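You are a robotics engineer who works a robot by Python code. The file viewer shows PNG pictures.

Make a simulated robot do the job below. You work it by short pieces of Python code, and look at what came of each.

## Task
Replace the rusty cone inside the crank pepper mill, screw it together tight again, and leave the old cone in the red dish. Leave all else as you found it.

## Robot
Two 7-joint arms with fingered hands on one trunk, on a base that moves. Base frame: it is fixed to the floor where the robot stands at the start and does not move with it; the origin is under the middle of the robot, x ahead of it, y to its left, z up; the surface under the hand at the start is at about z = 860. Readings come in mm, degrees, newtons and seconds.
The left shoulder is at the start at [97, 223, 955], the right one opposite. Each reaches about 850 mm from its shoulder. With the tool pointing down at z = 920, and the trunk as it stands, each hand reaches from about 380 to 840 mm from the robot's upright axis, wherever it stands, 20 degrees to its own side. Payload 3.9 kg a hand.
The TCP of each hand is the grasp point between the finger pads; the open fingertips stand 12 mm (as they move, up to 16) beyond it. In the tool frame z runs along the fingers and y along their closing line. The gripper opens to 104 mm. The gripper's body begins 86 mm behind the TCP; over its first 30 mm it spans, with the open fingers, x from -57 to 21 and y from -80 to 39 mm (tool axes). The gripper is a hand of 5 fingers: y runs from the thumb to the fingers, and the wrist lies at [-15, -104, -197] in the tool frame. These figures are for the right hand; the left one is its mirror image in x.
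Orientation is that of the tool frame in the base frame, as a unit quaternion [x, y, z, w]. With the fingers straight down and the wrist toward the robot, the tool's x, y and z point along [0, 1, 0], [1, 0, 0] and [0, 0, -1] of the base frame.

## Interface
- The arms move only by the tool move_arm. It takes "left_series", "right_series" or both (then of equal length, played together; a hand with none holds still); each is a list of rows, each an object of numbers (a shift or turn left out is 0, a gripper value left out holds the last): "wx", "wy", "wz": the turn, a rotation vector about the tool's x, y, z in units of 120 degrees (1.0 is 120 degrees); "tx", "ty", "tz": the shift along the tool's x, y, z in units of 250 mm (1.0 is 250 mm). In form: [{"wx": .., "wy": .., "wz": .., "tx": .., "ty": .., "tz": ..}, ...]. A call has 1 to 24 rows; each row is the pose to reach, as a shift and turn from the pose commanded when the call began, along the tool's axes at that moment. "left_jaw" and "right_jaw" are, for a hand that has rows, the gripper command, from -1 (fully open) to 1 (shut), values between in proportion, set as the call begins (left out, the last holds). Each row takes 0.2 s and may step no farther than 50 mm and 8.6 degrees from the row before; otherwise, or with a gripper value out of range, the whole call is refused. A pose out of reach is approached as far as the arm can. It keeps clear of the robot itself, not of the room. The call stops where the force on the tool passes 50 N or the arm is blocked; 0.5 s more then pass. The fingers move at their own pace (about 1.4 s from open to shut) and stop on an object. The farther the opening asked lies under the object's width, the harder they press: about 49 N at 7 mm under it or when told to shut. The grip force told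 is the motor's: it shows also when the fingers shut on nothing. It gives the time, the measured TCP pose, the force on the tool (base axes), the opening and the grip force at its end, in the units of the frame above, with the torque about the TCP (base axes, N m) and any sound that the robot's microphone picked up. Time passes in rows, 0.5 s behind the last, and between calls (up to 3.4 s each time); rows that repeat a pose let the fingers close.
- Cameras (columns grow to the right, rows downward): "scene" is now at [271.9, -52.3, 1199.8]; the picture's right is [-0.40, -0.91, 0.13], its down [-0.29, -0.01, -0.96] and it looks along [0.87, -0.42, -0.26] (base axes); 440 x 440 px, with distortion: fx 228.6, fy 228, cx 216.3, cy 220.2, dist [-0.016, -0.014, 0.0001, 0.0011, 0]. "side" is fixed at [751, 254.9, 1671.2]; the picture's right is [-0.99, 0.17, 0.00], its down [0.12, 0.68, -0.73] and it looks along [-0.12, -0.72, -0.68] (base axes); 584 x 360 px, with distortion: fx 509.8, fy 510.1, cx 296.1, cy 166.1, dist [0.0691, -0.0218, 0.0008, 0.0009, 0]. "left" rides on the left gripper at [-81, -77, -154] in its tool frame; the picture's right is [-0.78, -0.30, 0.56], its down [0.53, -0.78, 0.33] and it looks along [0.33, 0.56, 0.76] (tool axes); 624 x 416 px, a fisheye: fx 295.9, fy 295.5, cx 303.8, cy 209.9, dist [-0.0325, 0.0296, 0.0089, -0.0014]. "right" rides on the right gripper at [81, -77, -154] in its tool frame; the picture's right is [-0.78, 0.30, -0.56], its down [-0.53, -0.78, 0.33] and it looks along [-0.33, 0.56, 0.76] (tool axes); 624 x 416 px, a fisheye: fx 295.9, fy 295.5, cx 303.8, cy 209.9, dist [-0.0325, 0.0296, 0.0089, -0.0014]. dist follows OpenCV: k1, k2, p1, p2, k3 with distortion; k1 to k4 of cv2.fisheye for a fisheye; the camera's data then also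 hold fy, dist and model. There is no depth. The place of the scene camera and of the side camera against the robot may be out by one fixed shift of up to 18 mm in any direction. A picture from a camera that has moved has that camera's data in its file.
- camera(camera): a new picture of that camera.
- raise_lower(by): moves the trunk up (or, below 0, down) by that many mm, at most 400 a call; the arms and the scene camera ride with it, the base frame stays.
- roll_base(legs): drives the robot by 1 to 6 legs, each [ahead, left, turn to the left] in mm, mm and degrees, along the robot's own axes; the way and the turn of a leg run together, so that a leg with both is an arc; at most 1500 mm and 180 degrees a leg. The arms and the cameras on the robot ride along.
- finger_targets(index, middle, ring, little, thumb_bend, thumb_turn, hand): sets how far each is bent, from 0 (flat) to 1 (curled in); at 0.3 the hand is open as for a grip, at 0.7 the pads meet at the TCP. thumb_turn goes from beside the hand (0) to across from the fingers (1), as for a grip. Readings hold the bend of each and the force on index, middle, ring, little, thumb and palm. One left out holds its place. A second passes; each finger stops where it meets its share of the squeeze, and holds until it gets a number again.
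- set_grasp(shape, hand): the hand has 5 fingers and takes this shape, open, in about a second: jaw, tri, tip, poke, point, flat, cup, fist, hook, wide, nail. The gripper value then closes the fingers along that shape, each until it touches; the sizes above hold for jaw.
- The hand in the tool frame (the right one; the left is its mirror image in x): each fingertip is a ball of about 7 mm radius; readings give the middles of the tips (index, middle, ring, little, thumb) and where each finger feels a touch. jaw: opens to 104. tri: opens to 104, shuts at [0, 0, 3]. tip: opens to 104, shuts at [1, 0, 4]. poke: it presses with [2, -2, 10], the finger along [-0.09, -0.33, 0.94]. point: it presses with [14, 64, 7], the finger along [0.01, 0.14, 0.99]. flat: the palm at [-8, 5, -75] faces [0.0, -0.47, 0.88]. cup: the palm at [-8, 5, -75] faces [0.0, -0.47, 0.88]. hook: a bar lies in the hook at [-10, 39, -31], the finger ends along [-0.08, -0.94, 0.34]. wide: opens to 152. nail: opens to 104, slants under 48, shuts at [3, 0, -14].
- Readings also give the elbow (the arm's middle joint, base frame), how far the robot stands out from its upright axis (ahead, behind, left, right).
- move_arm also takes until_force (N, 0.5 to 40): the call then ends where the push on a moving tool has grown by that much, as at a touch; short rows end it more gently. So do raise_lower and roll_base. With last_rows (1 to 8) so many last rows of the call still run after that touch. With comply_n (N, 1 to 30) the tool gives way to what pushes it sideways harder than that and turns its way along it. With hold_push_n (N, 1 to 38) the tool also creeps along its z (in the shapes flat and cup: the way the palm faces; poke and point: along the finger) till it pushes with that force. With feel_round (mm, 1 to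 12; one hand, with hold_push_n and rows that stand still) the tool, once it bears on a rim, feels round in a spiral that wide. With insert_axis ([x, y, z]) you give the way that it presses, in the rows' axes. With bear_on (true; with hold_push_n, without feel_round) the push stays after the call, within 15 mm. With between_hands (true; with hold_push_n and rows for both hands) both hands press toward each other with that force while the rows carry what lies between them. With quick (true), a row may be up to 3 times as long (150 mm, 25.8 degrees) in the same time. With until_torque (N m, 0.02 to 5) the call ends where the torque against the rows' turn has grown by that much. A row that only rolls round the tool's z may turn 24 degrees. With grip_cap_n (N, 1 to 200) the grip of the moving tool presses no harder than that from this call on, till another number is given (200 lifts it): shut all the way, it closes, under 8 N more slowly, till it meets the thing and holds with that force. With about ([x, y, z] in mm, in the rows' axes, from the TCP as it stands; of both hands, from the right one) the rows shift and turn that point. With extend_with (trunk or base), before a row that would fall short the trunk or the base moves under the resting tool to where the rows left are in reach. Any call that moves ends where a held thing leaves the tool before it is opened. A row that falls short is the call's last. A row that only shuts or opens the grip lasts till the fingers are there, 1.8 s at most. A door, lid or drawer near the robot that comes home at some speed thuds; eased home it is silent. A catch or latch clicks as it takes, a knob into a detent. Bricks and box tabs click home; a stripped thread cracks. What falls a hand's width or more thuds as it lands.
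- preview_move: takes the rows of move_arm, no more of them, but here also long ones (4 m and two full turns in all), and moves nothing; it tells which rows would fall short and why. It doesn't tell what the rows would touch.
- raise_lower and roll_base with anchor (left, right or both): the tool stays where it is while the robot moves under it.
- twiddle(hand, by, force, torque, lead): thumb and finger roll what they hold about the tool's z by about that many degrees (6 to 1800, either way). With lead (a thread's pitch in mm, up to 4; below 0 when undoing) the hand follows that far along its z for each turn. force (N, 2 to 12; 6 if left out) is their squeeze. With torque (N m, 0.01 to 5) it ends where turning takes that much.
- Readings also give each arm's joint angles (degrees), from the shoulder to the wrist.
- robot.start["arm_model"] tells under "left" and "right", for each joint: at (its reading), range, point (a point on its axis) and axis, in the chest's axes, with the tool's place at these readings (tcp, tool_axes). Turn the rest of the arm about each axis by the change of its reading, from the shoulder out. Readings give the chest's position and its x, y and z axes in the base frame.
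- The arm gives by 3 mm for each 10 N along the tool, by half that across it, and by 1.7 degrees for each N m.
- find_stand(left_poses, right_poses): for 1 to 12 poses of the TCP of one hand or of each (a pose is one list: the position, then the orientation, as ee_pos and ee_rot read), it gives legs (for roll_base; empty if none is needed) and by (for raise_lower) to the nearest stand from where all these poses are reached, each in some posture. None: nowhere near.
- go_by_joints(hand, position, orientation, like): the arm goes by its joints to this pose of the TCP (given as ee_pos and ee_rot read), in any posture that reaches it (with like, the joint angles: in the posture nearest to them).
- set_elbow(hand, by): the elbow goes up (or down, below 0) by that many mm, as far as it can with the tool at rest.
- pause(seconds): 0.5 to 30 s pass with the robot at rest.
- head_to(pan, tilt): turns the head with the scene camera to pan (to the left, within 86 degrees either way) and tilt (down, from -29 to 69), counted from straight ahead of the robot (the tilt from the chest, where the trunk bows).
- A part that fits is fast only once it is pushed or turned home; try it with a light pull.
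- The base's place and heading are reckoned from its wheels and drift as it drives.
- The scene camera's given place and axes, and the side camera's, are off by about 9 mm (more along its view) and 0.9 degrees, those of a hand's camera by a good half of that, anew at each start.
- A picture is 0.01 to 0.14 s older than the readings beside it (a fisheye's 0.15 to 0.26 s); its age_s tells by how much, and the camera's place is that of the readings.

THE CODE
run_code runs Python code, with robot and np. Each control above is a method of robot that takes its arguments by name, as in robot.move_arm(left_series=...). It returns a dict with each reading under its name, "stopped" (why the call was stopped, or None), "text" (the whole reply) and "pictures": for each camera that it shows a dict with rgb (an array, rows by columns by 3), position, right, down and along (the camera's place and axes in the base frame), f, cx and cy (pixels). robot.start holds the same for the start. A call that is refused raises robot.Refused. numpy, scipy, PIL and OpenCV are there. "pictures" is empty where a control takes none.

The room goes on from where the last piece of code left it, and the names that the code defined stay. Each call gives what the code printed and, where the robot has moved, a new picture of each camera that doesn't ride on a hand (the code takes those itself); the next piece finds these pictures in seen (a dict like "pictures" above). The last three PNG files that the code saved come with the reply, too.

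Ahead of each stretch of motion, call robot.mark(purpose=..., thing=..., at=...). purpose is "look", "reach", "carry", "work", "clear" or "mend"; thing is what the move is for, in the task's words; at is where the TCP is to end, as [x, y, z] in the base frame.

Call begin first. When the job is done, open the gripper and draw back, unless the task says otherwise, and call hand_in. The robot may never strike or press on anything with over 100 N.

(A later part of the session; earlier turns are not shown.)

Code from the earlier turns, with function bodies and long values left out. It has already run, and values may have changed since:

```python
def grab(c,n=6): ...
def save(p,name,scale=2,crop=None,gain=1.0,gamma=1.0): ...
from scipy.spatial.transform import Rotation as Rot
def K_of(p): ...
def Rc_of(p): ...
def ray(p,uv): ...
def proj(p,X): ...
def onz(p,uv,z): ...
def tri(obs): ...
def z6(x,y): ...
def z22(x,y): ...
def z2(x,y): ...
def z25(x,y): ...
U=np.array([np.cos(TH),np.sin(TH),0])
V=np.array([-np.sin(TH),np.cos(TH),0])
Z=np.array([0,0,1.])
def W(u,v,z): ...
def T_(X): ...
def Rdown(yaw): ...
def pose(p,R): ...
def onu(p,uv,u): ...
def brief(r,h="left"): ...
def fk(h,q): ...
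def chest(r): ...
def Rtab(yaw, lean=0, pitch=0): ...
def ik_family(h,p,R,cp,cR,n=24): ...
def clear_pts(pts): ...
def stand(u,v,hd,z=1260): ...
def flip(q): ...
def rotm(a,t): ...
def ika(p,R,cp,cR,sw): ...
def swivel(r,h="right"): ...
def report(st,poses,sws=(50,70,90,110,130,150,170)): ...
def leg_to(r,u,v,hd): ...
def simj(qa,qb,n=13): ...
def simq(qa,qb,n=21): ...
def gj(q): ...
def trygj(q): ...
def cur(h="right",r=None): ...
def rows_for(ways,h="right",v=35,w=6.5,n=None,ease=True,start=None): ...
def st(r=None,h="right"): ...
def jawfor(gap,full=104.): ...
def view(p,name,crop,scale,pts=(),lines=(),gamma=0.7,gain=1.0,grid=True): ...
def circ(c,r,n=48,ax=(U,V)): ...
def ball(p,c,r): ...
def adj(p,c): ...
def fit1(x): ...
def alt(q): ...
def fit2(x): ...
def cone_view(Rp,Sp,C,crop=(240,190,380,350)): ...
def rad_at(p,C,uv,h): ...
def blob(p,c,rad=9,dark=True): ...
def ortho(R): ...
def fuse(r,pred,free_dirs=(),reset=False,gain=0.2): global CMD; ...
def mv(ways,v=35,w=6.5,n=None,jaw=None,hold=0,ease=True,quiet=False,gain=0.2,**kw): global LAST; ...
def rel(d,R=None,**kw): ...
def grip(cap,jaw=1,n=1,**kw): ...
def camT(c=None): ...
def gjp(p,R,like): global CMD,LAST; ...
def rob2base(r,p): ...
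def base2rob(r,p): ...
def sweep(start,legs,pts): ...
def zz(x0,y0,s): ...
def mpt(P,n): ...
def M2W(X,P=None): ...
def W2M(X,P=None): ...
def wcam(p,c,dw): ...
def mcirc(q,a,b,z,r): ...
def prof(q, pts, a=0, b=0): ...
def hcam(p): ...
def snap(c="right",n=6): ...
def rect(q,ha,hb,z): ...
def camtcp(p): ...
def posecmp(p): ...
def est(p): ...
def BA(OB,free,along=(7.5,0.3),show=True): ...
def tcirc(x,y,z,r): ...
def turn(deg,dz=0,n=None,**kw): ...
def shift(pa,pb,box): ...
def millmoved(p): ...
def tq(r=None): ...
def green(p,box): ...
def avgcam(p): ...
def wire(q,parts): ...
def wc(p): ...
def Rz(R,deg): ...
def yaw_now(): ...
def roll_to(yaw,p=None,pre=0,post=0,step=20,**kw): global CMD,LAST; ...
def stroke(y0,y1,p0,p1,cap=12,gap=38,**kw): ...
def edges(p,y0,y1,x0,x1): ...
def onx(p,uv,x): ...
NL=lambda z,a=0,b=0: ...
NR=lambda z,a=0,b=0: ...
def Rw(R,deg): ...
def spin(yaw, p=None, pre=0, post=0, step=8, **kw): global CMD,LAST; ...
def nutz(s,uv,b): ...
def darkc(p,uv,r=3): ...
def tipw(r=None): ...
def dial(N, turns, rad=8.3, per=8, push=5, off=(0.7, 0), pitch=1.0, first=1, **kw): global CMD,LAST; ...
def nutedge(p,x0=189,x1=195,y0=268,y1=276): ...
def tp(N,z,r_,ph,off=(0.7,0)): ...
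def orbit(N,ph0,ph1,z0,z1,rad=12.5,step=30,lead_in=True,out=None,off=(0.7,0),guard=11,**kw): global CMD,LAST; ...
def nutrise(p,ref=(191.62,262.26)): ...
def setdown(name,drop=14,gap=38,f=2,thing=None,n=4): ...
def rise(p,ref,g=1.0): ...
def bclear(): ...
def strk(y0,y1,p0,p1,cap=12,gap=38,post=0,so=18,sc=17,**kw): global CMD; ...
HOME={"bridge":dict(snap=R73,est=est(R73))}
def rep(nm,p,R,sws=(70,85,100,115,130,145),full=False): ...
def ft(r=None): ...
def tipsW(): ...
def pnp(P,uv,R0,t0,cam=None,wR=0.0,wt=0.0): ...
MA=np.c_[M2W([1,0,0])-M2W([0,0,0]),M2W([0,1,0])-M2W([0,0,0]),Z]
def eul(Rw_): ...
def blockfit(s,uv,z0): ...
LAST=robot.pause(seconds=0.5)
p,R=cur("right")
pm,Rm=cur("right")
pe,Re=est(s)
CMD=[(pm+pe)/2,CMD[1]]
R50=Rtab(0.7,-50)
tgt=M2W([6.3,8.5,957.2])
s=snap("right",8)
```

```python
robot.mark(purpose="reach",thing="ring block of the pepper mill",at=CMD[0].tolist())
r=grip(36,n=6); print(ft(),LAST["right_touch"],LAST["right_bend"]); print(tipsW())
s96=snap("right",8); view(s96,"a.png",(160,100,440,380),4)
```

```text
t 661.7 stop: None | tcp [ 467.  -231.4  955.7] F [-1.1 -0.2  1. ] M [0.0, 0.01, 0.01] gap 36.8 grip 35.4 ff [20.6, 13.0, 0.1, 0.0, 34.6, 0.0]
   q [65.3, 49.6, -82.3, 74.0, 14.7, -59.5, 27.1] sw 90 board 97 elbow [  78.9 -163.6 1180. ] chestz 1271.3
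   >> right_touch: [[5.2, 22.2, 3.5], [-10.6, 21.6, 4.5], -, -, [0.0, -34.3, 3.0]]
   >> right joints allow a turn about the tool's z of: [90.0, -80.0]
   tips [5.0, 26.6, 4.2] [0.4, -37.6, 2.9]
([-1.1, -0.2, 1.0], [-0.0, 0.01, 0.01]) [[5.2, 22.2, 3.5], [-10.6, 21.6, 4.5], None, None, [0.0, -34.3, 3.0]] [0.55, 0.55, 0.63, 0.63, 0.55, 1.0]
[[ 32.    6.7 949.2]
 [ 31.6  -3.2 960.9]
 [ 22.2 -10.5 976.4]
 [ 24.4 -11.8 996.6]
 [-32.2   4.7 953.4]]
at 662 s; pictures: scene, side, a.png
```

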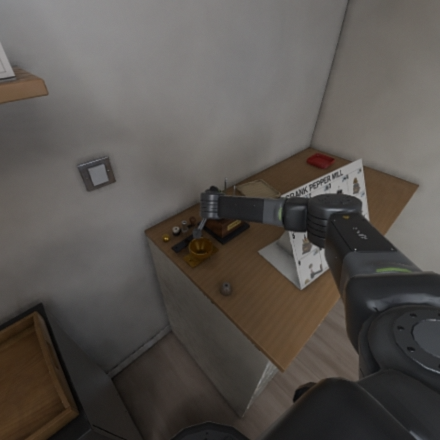

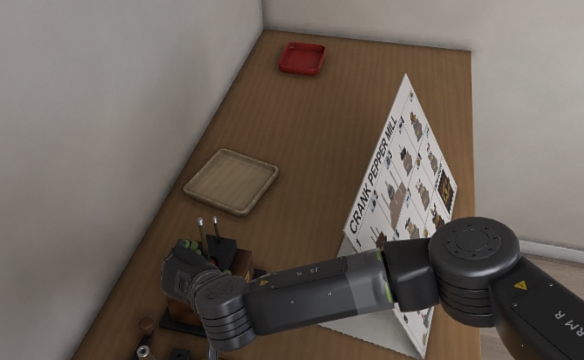

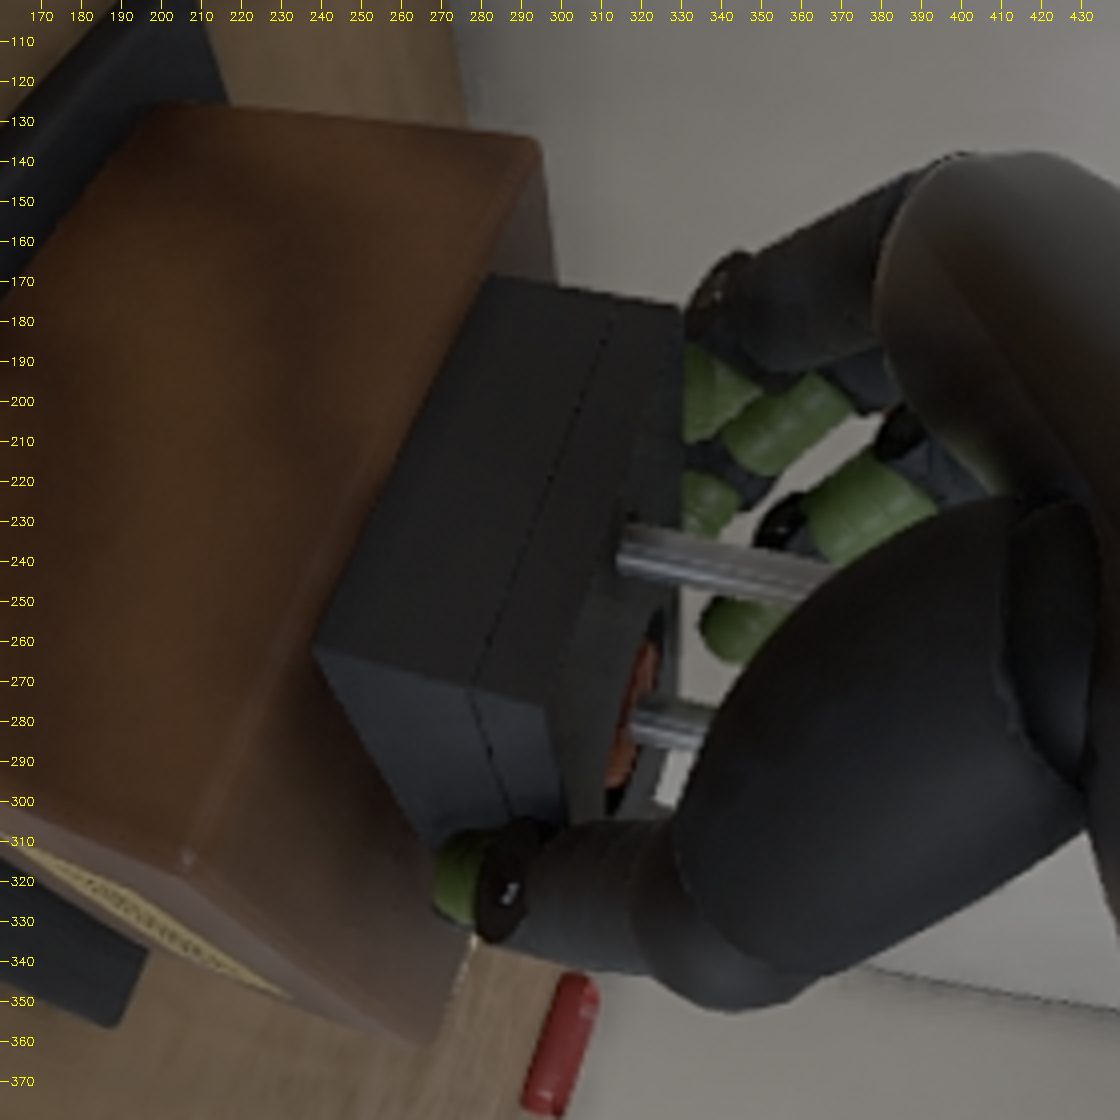

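```python
HOME["ring"]=s96
def wrot(du=0,dv=0,dz=0,R=None):
    R=CMD[1] if R is None else R
    return Rot.from_rotvec(np.radians(du*U+dv*V+dz*Z)).as_matrix()@R
robot.mark(purpose="carry",thing="ring block of the pepper mill",at=(CMD[0]+Z*155).tolist())
r=rel([0,0,25],R=wrot(dv=-1.0),n=5,ease=False,until_force=8); print(ft(),LAST["right_touch"]); print(tipsW())
s97=snap("right",8); view(s97,"a.png",(160,100,440,380),4)
```

```text
t 663.2 stop: None | tcp [ 467.8 -232.   979. ] F [ 0.4 -0.2 -5.7] M [0.01, -0.02, 0.09] gap 35.9 grip 36.1 ff [21.0, 13.2, 0.0, 0.1, 33.7, 0.1]
   q [66.7, 51.4, -81.1, 77.2, 15.6, -61.4, 25.8] sw 91 board 96 elbow [  70.5 -166.  1186.8] chestz 1271.3
   >> right_touch: [[5.9, 21.9, 3.5], [-10.5, 21.8, 5.9], -, -, [1.4, -33.8, 2.2]]
   >> right joints allow a turn about the tool's z of: [100.0, -80.0]
([0.4, -0.2, -5.7], [0.02, -0.01, 0.09]) [[5.9, 21.9, 3.5], [-10.5, 21.8, 5.9], None, None, [1.4, -33.8, 2.2]]
[[  32.9    6.1  973. ]
 [  32.3   -4.6  984.4]
 [  22.6  -11.1  999.9]
 [  24.5  -12.5 1020.1]
 [ -32.1    4.9  976.3]]
at 663 s; pictures: scene, side, a.png
```

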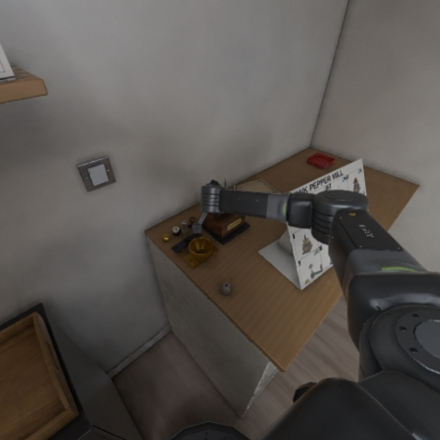

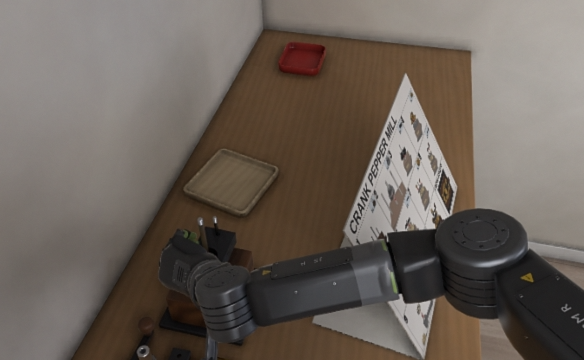

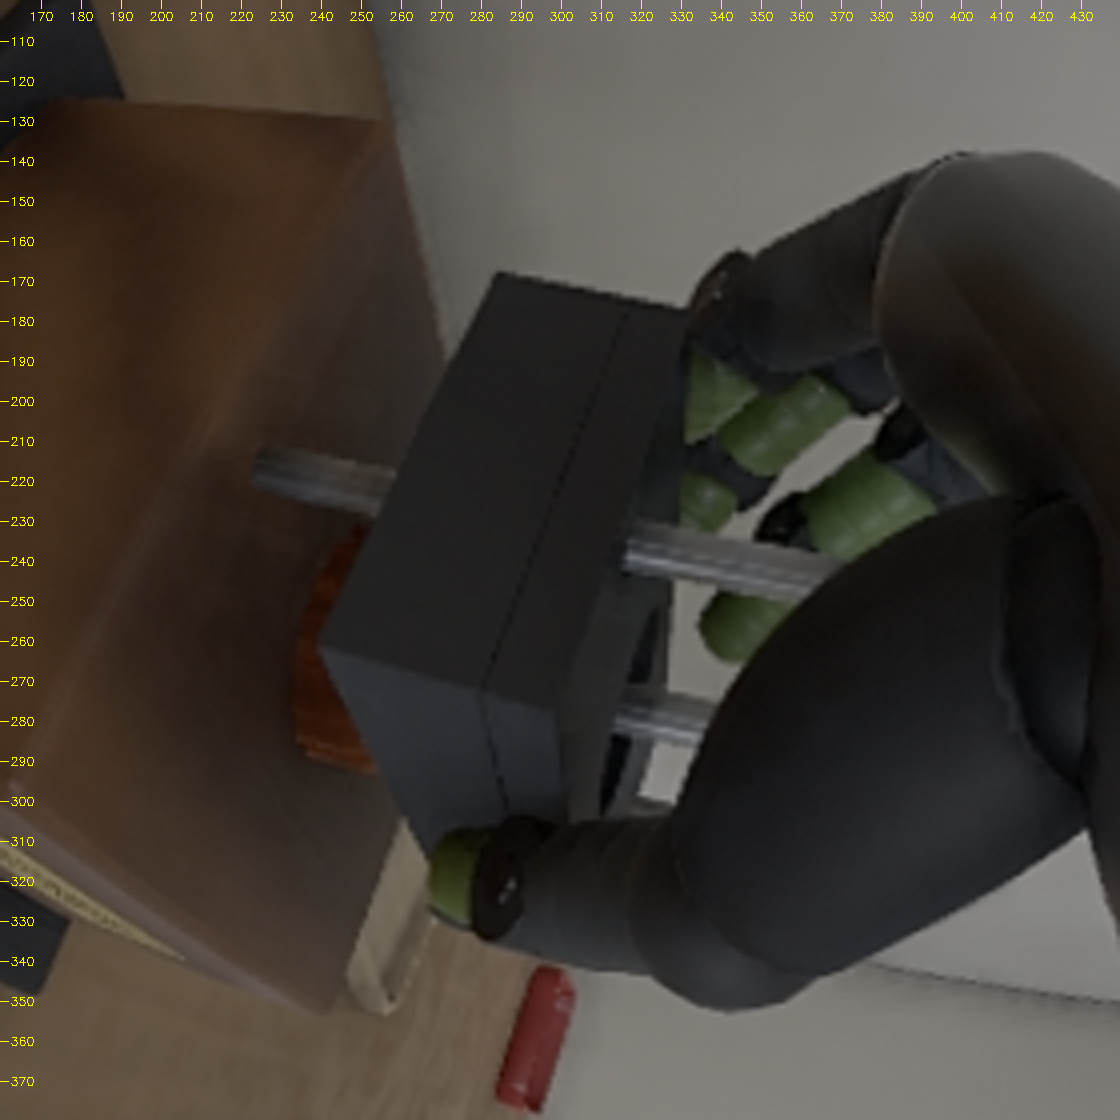

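```python
r=rel([0,0,55],R=wrot(dz=0.8),n=10,ease=False,until_force=7); print(ft(),LAST["right_touch"]); print(tipsW())
s98=snap("right",8); view(s98,"a.png",(140,100,420,380),4)
```

```text
t 665.9 stop: stopped in row 10 (right hand): the force on the tool changed by as much as was asked; the commanded pose now lies on the row's line, as far along as the tool got | tcp [ 466.7 -230.8 1024.3] F [ 0.7  1.2 -5.2] M [0.0, -0.04, 0.0] gap 35.4 grip 35.8 ff [20.7, 13.6, 0.0, 0.0, 34.2, 0.0]
   q [71.7, 54.0, -81.4, 81.5, 19.8, -64.3, 21.6] sw 92 board 103 elbow [  67.6 -179.1 1206.3] chestz 1268.9
   >> right_touch: [[4.9, 22.8, 4.0], [-11.7, 22.8, 5.9], -, -, [0.2, -33.0, 3.3]]
   >> right joints allow a turn about the tool's z of: [110.0, -90.0]
   >> stopped in row 10 (right hand): the force on the tool changed by as much as was asked; the commanded pose now lies on the row's line, as far along as the tool got
([0.7, 1.2, -5.2], [0.02, -0.04, 0.0]) [[4.9, 22.8, 4.0], [-11.7, 22.8, 5.9], None, None, [0.2, -33.0, 3.3]]
[[  31.7    7.5 1018.3]
 [  32.1   -3.9 1029.9]
 [  21.7   -9.6 1045.4]
 [  23.5  -10.9 1065.6]
 [ -32.2    5.  1022. ]]
at 666 s; pictures: scene, side, a.png
```

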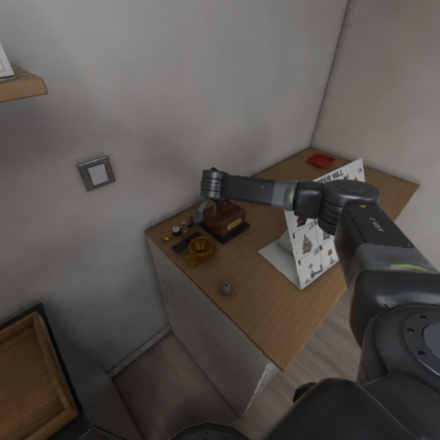

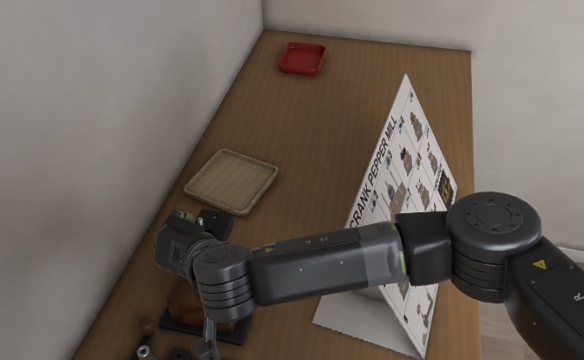

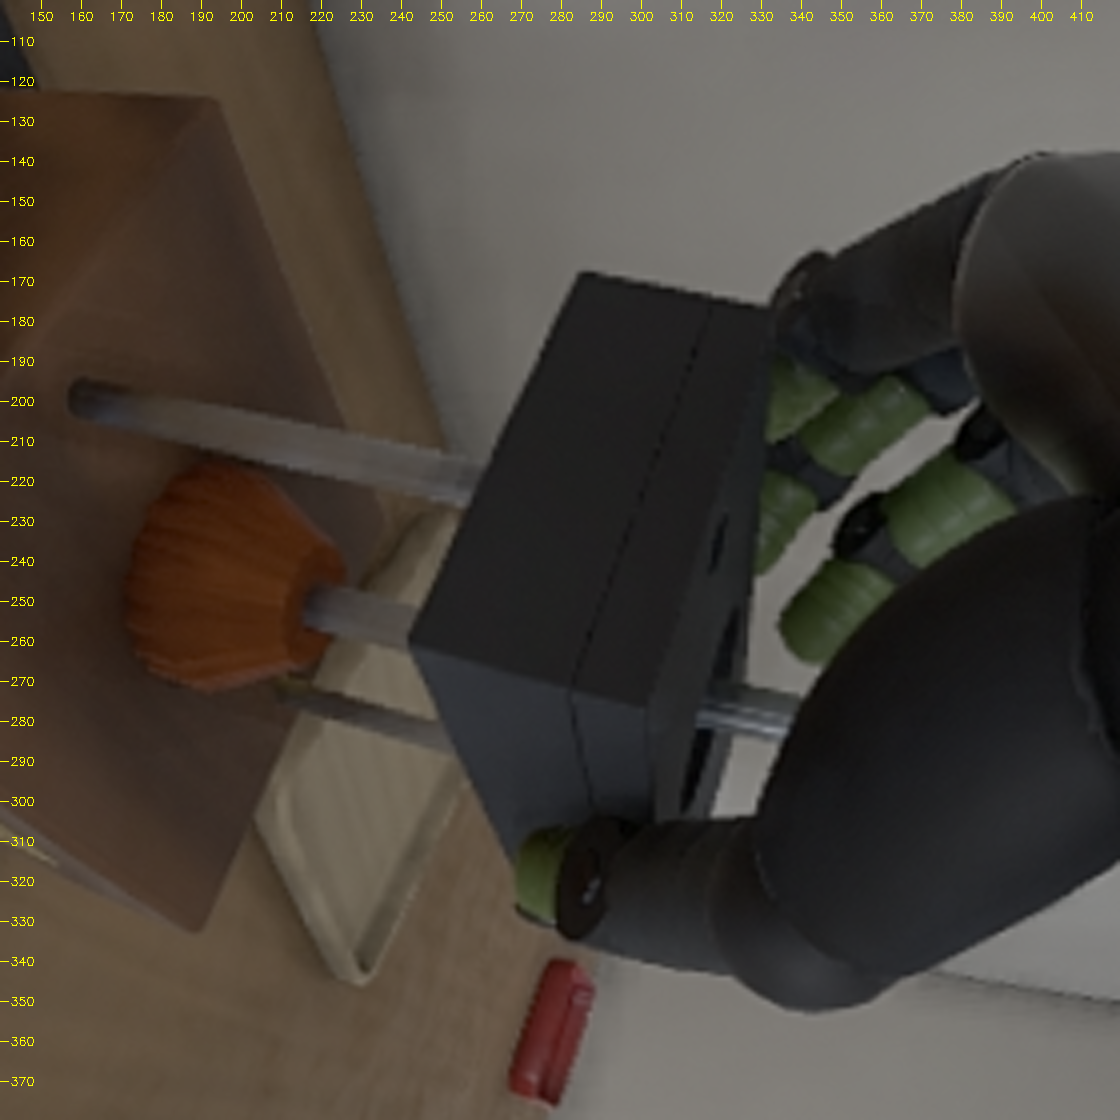

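```python
r=rel([0,0,29],n=6,ease=False,until_force=8); print(ft(),LAST["right_touch"]); print(tipsW())
s99=snap("right",10); view(s99,"a.png",(100,100,380,380),4); view(s99,"b.png",(220,150,350,320),7,gamma=0.5)
```

```text
t 667.2 stop: stopped in row 4 (right hand): the force on the tool changed by as much as was asked; the commanded pose now lies on the row's line, as far along as the tool got | tcp [ 467.2 -231.4 1028.3] F [-0.  -0.4 -8.6] M [0.03, 0.02, 0.16] gap 34.9 grip 36.2 ff [21.3, 12.2, 0.0, 0.0, 34.3, 0.1]
   q [71.8, 54.1, -80.9, 81.7, 20.2, -64.4, 20.8] sw 92 board 104 elbow [  66.7 -179.1 1210.1] chestz 1270.0
   >> right_touch: [[5.2, 22.6, 3.9], [-11.5, 23.3, 5.4], -, -, [0.9, -32.9, 3.4]]
   >> right joints allow a turn about the tool's z of: [110.0, -90.0]
   >> stopped in row 4 (right hand): the force on the tool changed by as much as was asked; the commanded pose now lies on the row's line, as far along as the tool got
([-0.0, -0.4, -8.6], [0.02, 0.03, 0.16]) [[5.2, 22.6, 3.9], [-11.5, 23.3, 5.4], None, None, [0.9, -32.9, 3.4]]
[[  32.4    7.1 1022.4]
 [  32.8   -4.3 1033.9]
 [  22.4  -10.1 1049.3]
 [  24.3  -11.3 1069.5]
 [ -31.     4.7 1023.9]]
at 667 s; pictures: scene, side, a.png, b.png
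```

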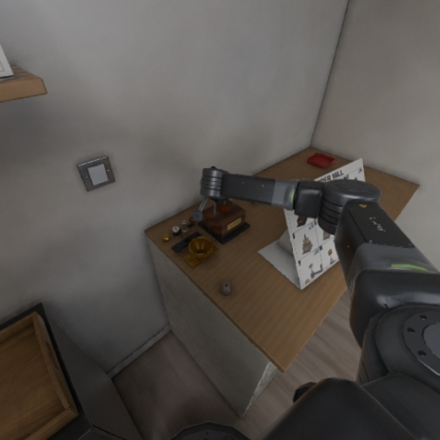

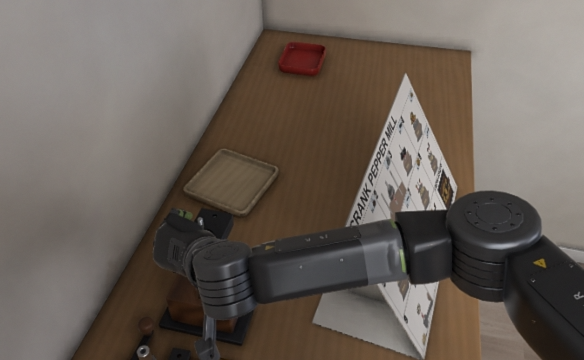

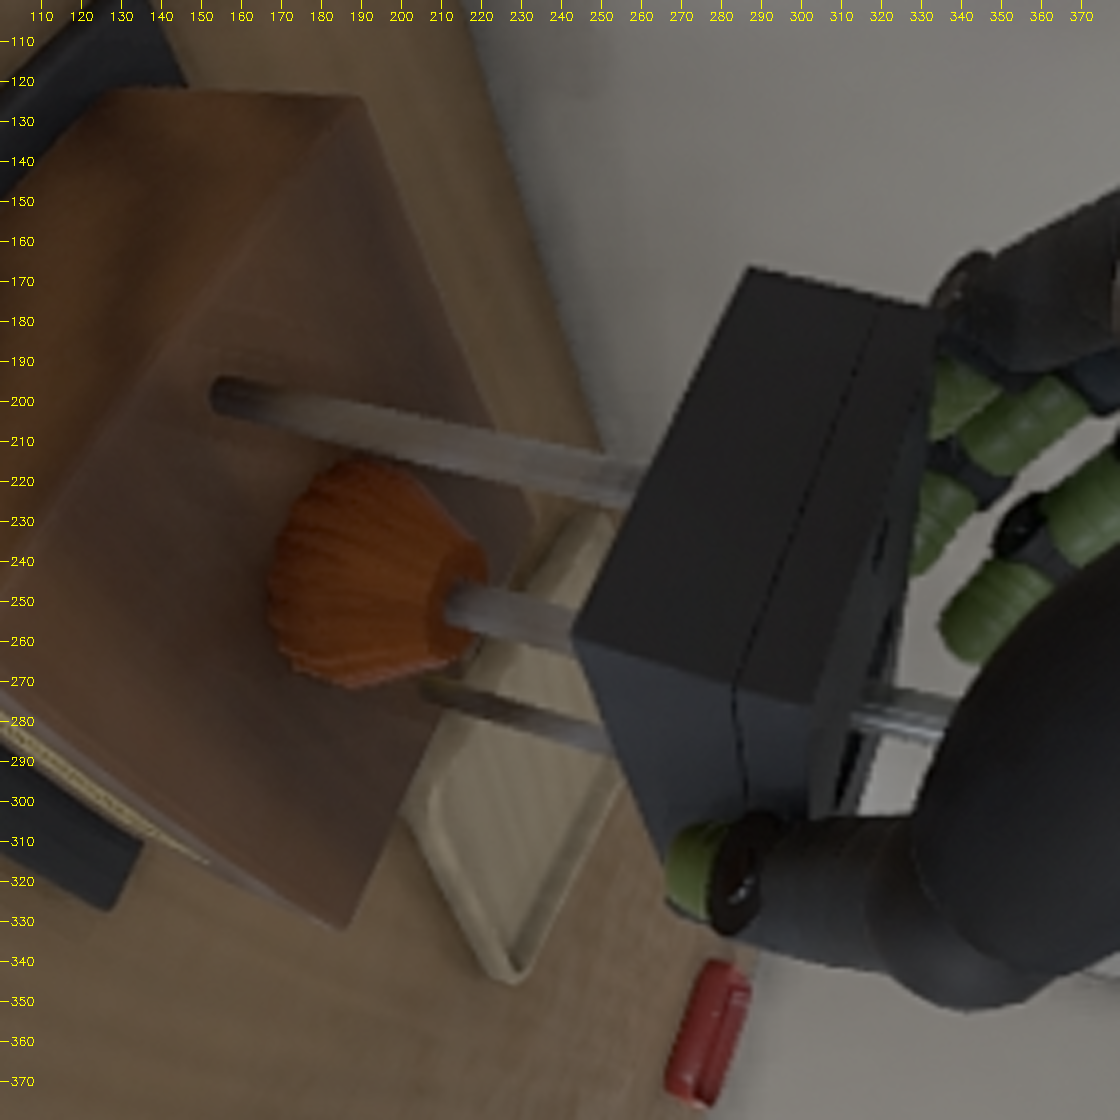

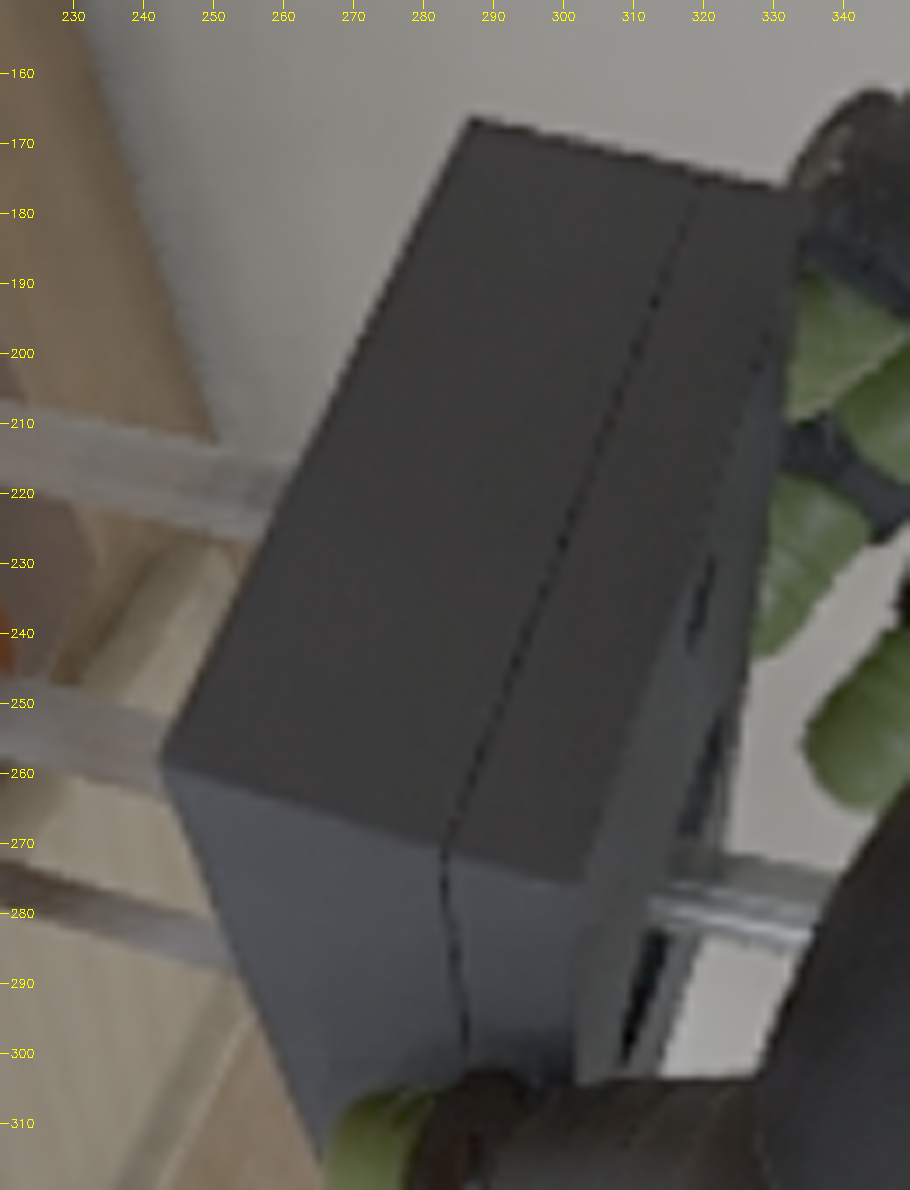

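```python
print("seated"); blockfit(s96,[(282,168),(330,176.5),(237.5,262.5),(295.5,276.5),None],941)
print("s97"); blockfit(s97,[(284,167.3),(332,177),(240,261),(299,277),None],964)
print("s98"); blockfit(s98,[(285,167.2),(333,177),(241.5,259),(301.5,277),None],1009)
print("s99"); blockfit(s99,[(286.5,166.3),(335,177.3),(242.3,258.5),(302.5,276),None],1013)
for s_ in (s96,s97,s98,s99): print(W2M(est(s_)[0]),eul(est(s_)[1]@R50.T@MA), s_["tips"][[0,1,4]].tolist())
```

```text
seated
err 0.6 origin [ -0.4  -0.  941.6] rot(a,b,z) [-0.6  0.1 -0.8]
  tips in block [[32.5, 7.8, 7.7], [32.2, -2.2, 19.3], [-31.7, 4.8, 11.9]] tcp [ 5.9  7.3 14.2]
s97
err 0.2 origin [ -0.3   1.1 963.1] rot(a,b,z) [ 2.4 -0.7 -1.3]
  tips in block [[32.3, 7.8, 9.3], [32.2, -2.5, 21.3], [-32.6, 5.3, 13.5]] tcp [ 5.7  7.5 15.7]
s98
err 0.5 origin [  -1.8    1.2 1007.3] rot(a,b,z) [ 4.1 -0.3 -1.6]
  tips in block [[33.2, 7.8, 10.6], [33.9, -2.9, 23.0], [-30.7, 3.6, 14.9]] tcp [ 6.5  7.2 16.8]
s99
err 0.2 origin [  -1.3    2.  1011.5] rot(a,b,z) [ 4.2 -0.6 -1.7]
  tips in block [[33.5, 7.3, 10.0], [34.3, -3.2, 22.3], [-29.8, 3.2, 12.5]] tcp [ 6.8  6.6 16.2]
[  5.6   7.4 955.7] [-0.1 -0.1  0. ] [[5.0, 26.6, 4.2], [-10.3, 26.2, 4.3], [0.4, -37.6, 2.9]]
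[  5.3   7.8 979.2] [ 0.1 -1.  -0.1] [[5.0, 26.6, 4.2], [-10.7, 26.3, 5.0], [0.7, -38.3, 2.3]]
[   4.7    7.  1024.6] [-0.2 -1.1  0.6] [[5.0, 26.6, 4.2], [-11.3, 27.1, 5.6], [0.0, -37.3, 2.5]]
[   5.5    7.3 1028.2] [-0.3 -0.9  1. ] [[4.8, 26.7, 4.2], [-11.3, 27.1, 5.6], [2.0, -36.7, 3.5]]
at 667 s; pictures: none, as the robot has not moved
```

```python
def pivot(c,du=0,dv=0,dz=0,d=(0,0,0),**kw):
    Q=Rot.from_rotvec(np.radians(du*U+dv*V+dz*Z)).as_matrix(); d=np.array(d,float)
    p=c+Q@(CMD[0]-c)+d[0]*U+d[1]*V+d[2]*Z
    return mv([(p,Q@CMD[1])],gain=0,**kw)
robot.mark(purpose="mend",thing="ring block of the pepper mill",at=CMD[0].tolist())
r=pivot(M2W([0,0,1020]),du=-5,d=(0,0,-1.5),n=4,ease=False,until_force=10); print(ft(),LAST["right_touch"]); print(tipsW())
s100=snap("right",10); view(s100,"b.png",(220,150,350,320),7,gamma=0.5)
```

```text
t 668.4 stop: None | tcp [ 466.8 -230.2 1025.9] F [-0.8 -0.9 -5.6] M [0.05, -0.02, 0.13] gap 35.0 grip 36.4 ff [20.9, 12.2, 0.0, 0.1, 35.0, 0.0]
   q [71.1, 52.8, -82.3, 81.8, 15.1, -66.6, 21.9] sw 91 board 106 elbow [  70.5 -175.2 1204.8] chestz 1270.0
   >> right_touch: [[4.1, 23.0, 4.7], [-10.7, 20.8, 5.0], -, -, [1.2, -33.1, 3.4]]
   >> right joints allow a turn about the tool's z of: [110.0, -90.0]
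([-0.8, -0.9, -5.6], [0.05, 0.0, 0.13]) [[4.1, 23.0, 4.7], [-10.7, 20.8, 5.0], None, None, [1.2, -33.1, 3.4]]
[[  32.     7.6 1019.9]
 [  32.4   -2.8 1032.3]
 [  22.    -7.2 1048.2]
 [  23.9   -6.8 1068.4]
 [ -31.4    5.6 1021.8]]
at 668 s; pictures: scene, side, b.png
```

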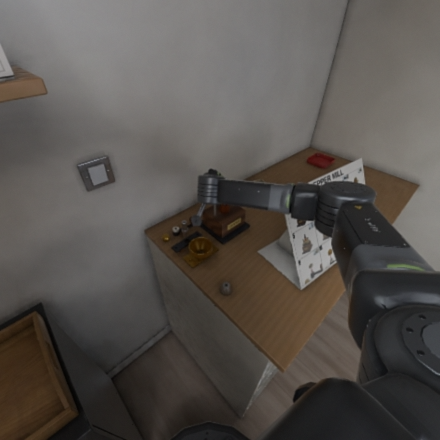

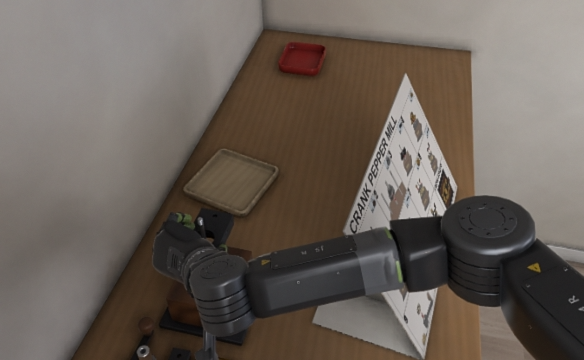

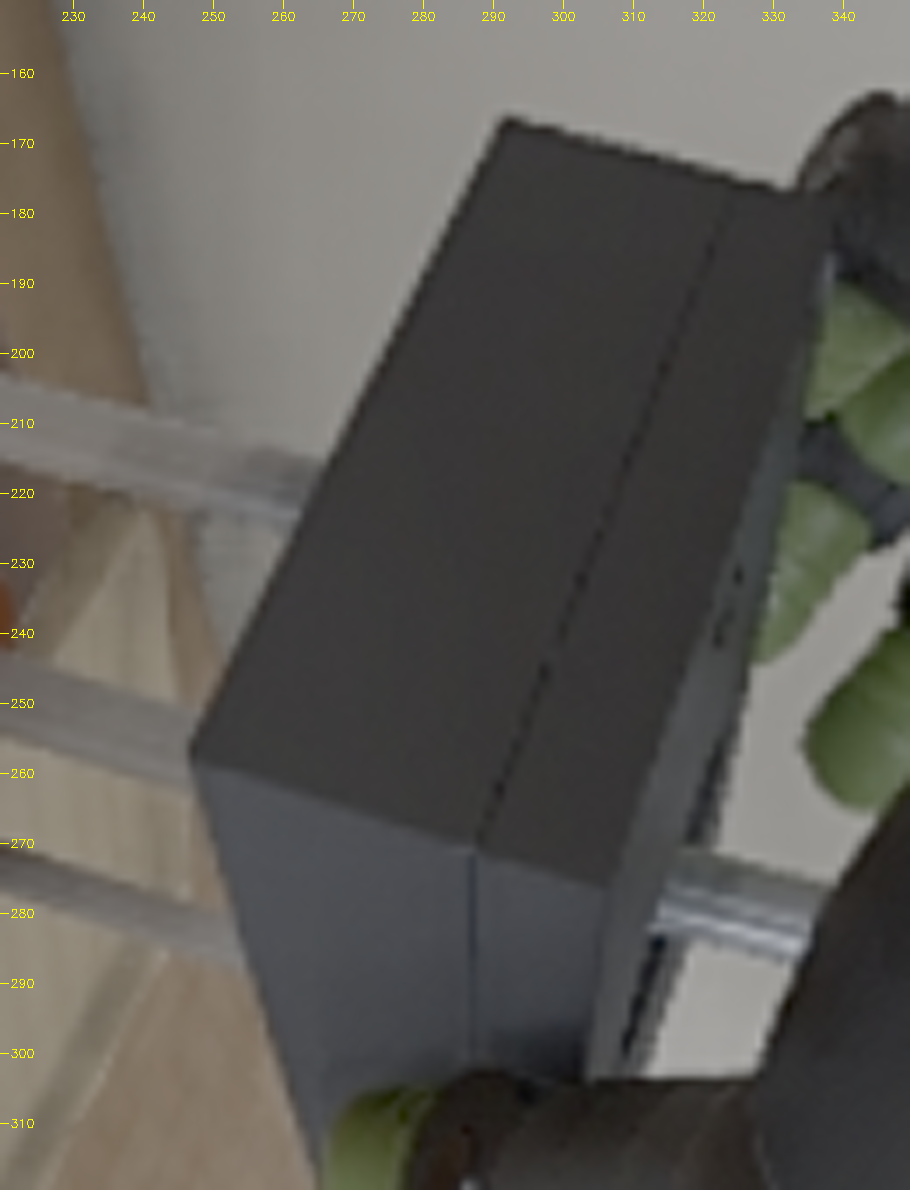

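```python
blockfit(s100,[(291.3,166.1),(339.5,177.3),(246.3,257.3),(306,276.5),None],1011);
print(W2M(est(s100)[0]),eul(est(s100)[1]@R50.T@MA))
p=grab("side",8); view(p,"b.png",(165,185,255,265),10,gamma=0.5)
view(s100,"a.png",(100,100,380,380),4,gamma=0.5)
```

```text
err 0.3 origin [  -0.6    0.7 1011.5] rot(a,b,z) [ 0.2 -1.5 -1.4]
  tips in block [[32.2, 7.2, 8.3], [33.2, -3.1, 20.7], [-31.1, 3.7, 11.9]] tcp [ 5.6  6.9 15.1]
[   4.8    7.4 1026.7] [-4.9 -0.8  0.8]
at 668 s; pictures: b.png, a.png
```

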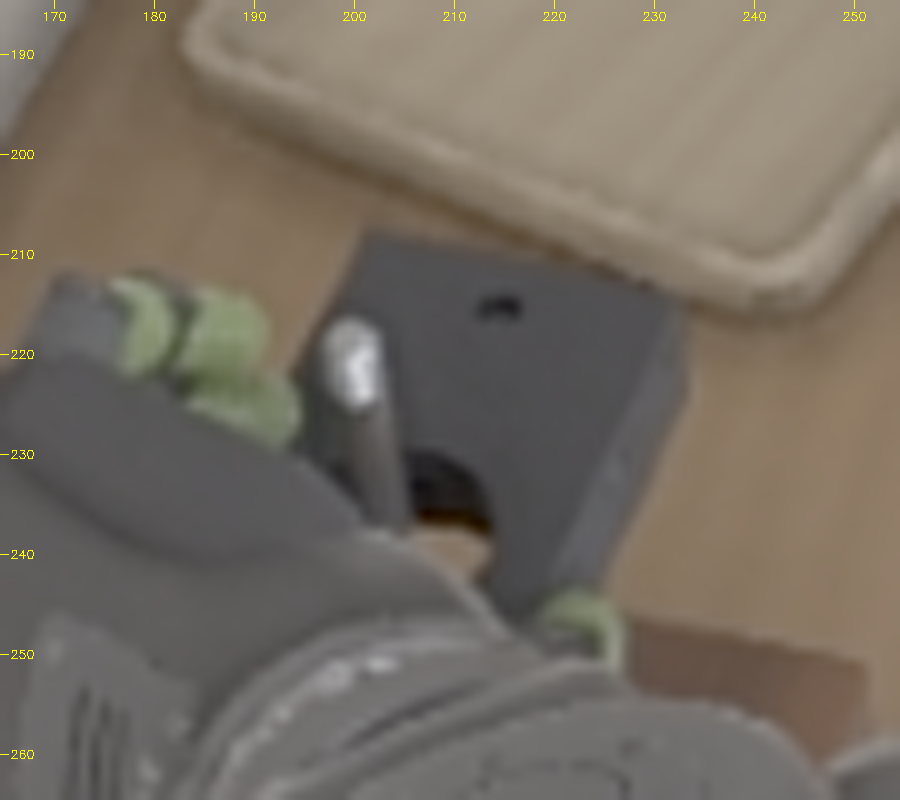

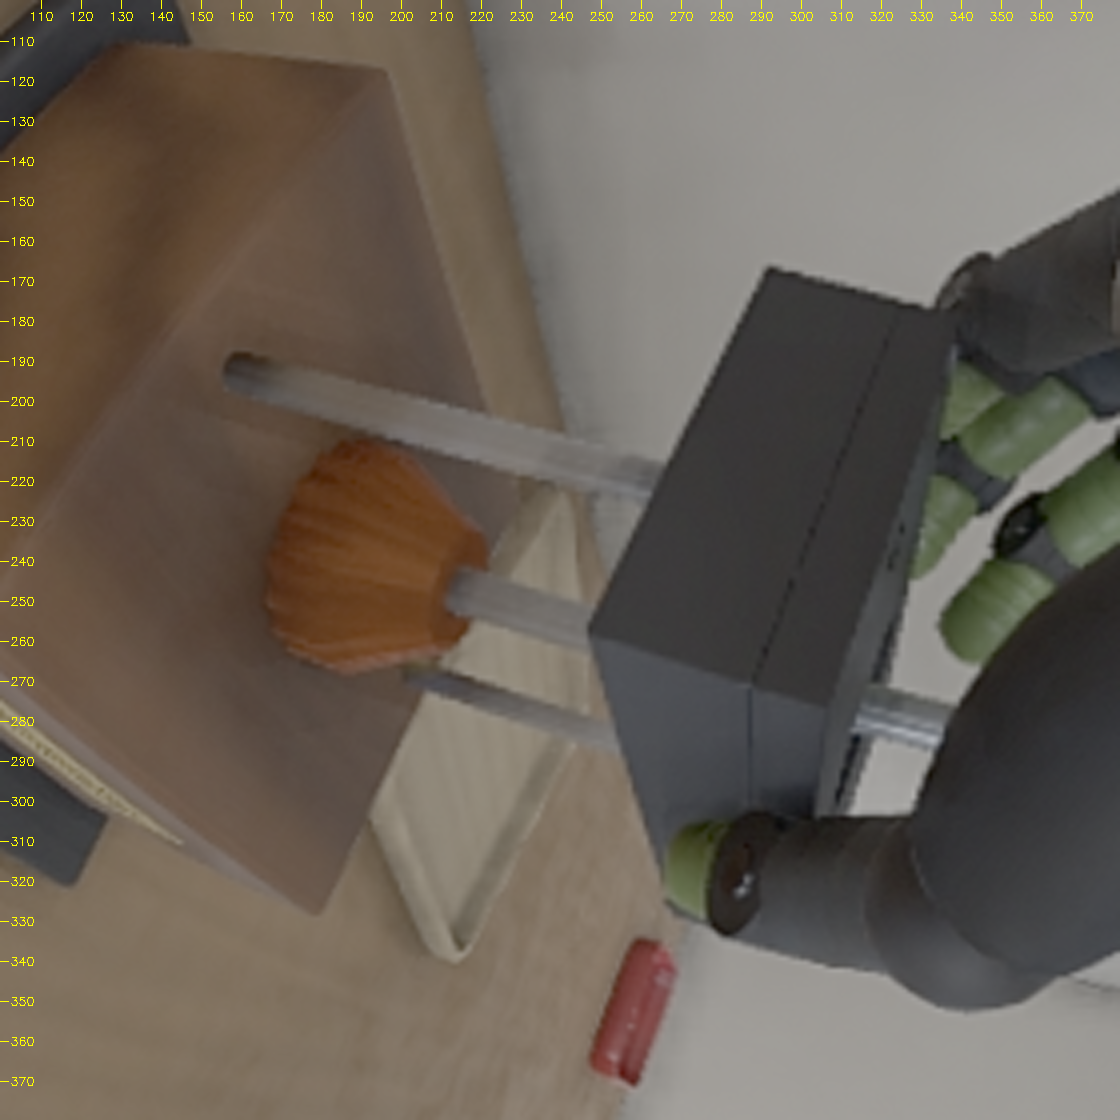

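```python
robot.mark(purpose="carry",thing="ring block of the pepper mill",at=(CMD[0]+Z*85).tolist())
r=pivot(M2W([0,0,1022]),du=-1,dv=0.6,dz=1.3,d=(0,0,12),n=4,ease=False,until_force=5); print(ft(),LAST["right_touch"],LAST["right_fingertips"]); print(tipsW())
s101=snap("right",10); view(s101,"b.png",(220,150,350,320),7,gamma=0.5)
```

```text
t 670.2 stop: None | tcp [ 467.6 -230.1 1038. ] F [-0.3 -1.6 -5.3] M [0.04, 0.01, -0.02] gap 35.0 grip 36.0 ff [21.3, 12.3, 0.0, 0.0, 34.9, 0.0]
   q [72.1, 53.4, -82.0, 82.9, 15.7, -66.8, 19.7] sw 92 board 109 elbow [  68.  -180.4 1208.6] chestz 1270.0
   >> right_touch: [[4.7, 22.9, 3.7], [-10.6, 22.6, 5.1], -, -, [2.6, -32.8, 3.7]]
   >> right joints allow a turn about the tool's z of: [110.0, -90.0]
([-0.3, -1.6, -5.3], [0.03, 0.02, -0.02]) [[4.7, 22.9, 3.7], [-10.6, 22.6, 5.1], None, None, [2.6, -32.8, 3.7]] [[4.8, 26.7, 4.2], [-11.3, 27.1, 5.6], [-26.9, 16.9, -0.1], [-43.2, 19.1, -12.0], [2.0, -36.7, 3.5]]
[[  32.6    8.1 1031.8]
 [  33.4   -2.  1044.3]
 [  23.2   -6.4 1060.4]
 [  25.4   -5.7 1080.5]
 [ -30.7    5.  1034.3]]
at 670 s; pictures: scene, side, b.png
```

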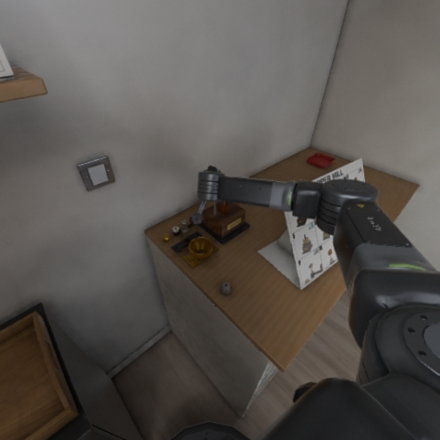

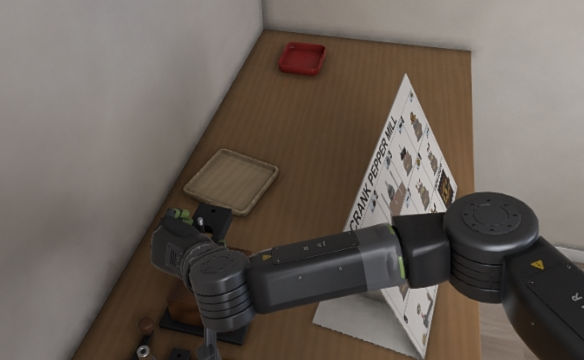

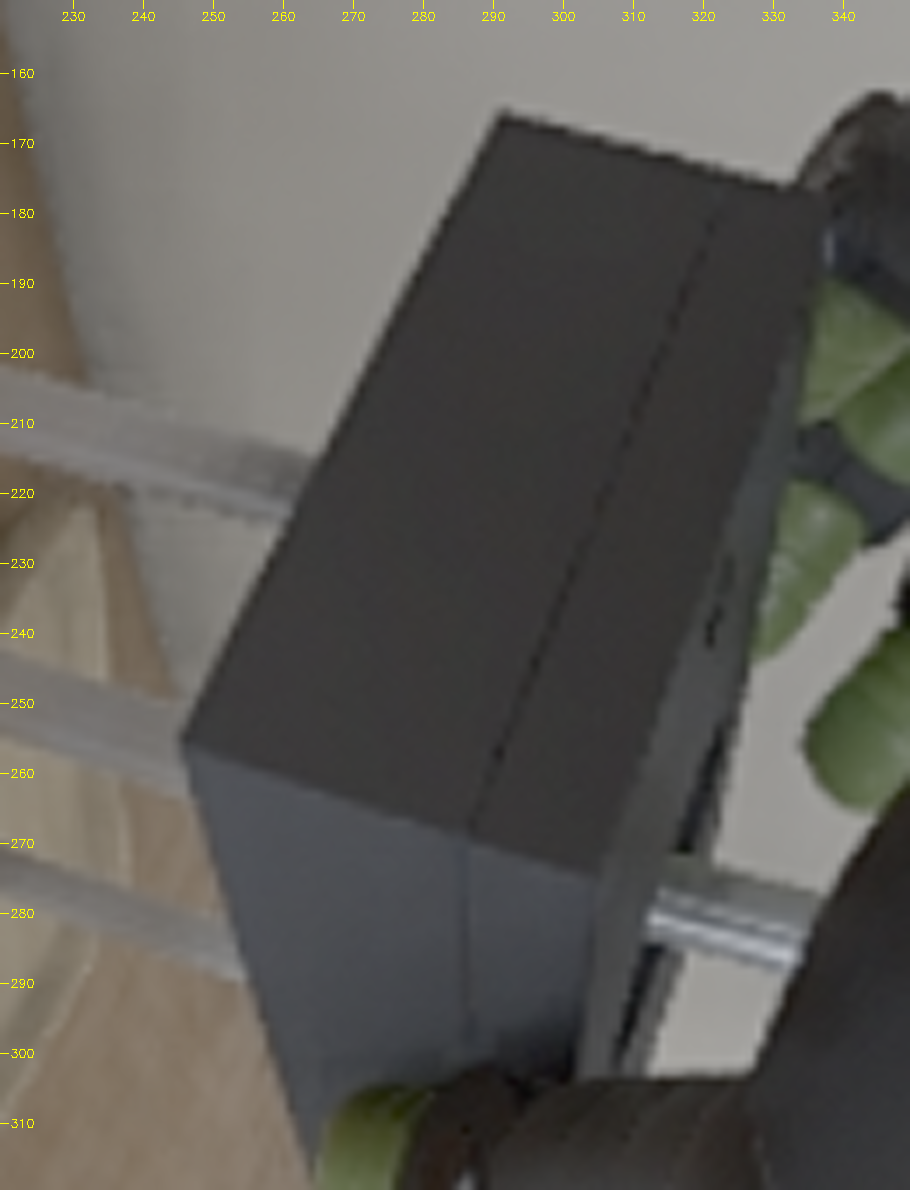

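```python
r=rel(-0.7*V+np.array([0,0,16]),n=4,ease=False,until_force=6); print(ft(),LAST["right_mean force"] if "right_mean force" in LAST else "",LAST["right_touch"]); print(tipsW())
s102=snap("right",10); view(s102,"b.png",(200,150,350,320),6,gamma=0.5)
p102=grab("side",8); view(p102,"a.png",(165,185,255,265),10,gamma=0.5)
blockfit(s101,[(290.5,165.3),(338.5,177),(245.3,255.3),(305,274.5),None],1023);
```

```text
t 671.6 stop: None | tcp [ 466.5 -228.6 1052.7] F [-0.4 -0.7 -6. ] M [0.02, -0.03, -0.02] gap 35.0 grip 35.6 ff [21.5, 13.5, 0.0, 0.0, 35.2, 0.1]
   q [73.3, 54.0, -81.3, 84.1, 17.0, -67.9, 18.0] sw 93 board 113 elbow [  69.3 -178.7 1211.5] chestz 1270.0
   >> right_touch: [[4.8, 23.3, 3.1], [-10.0, 22.5, 4.9], -, -, [2.1, -33.3, 3.7]]
   >> right joints allow a turn about the tool's z of: [110.0, -90.0]
([-0.4, -0.7, -6.0], [0.03, -0.02, -0.02])  [[4.8, 23.3, 3.1], [-10.0, 22.5, 4.9], None, None, [2.1, -33.3, 3.7]]
[[  31.6    9.7 1046.5]
 [  32.3   -0.5 1059. ]
 [  22.2   -4.9 1075. ]
 [  24.4   -4.2 1095.2]
 [ -31.7    6.3 1050.5]]
err 0.2 origin [   0.2    1.8 1021.5] rot(a,b,z) [-0.1 -1.  -1. ]
  tips in block [[32.4, 7.5, 9.5], [33.5, -2.7, 22.0], [-30.8, 3.2, 13.1]] tcp [ 5.8  6.9 16.2]
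at 672 s; pictures: scene, side, b.png, a.png
```

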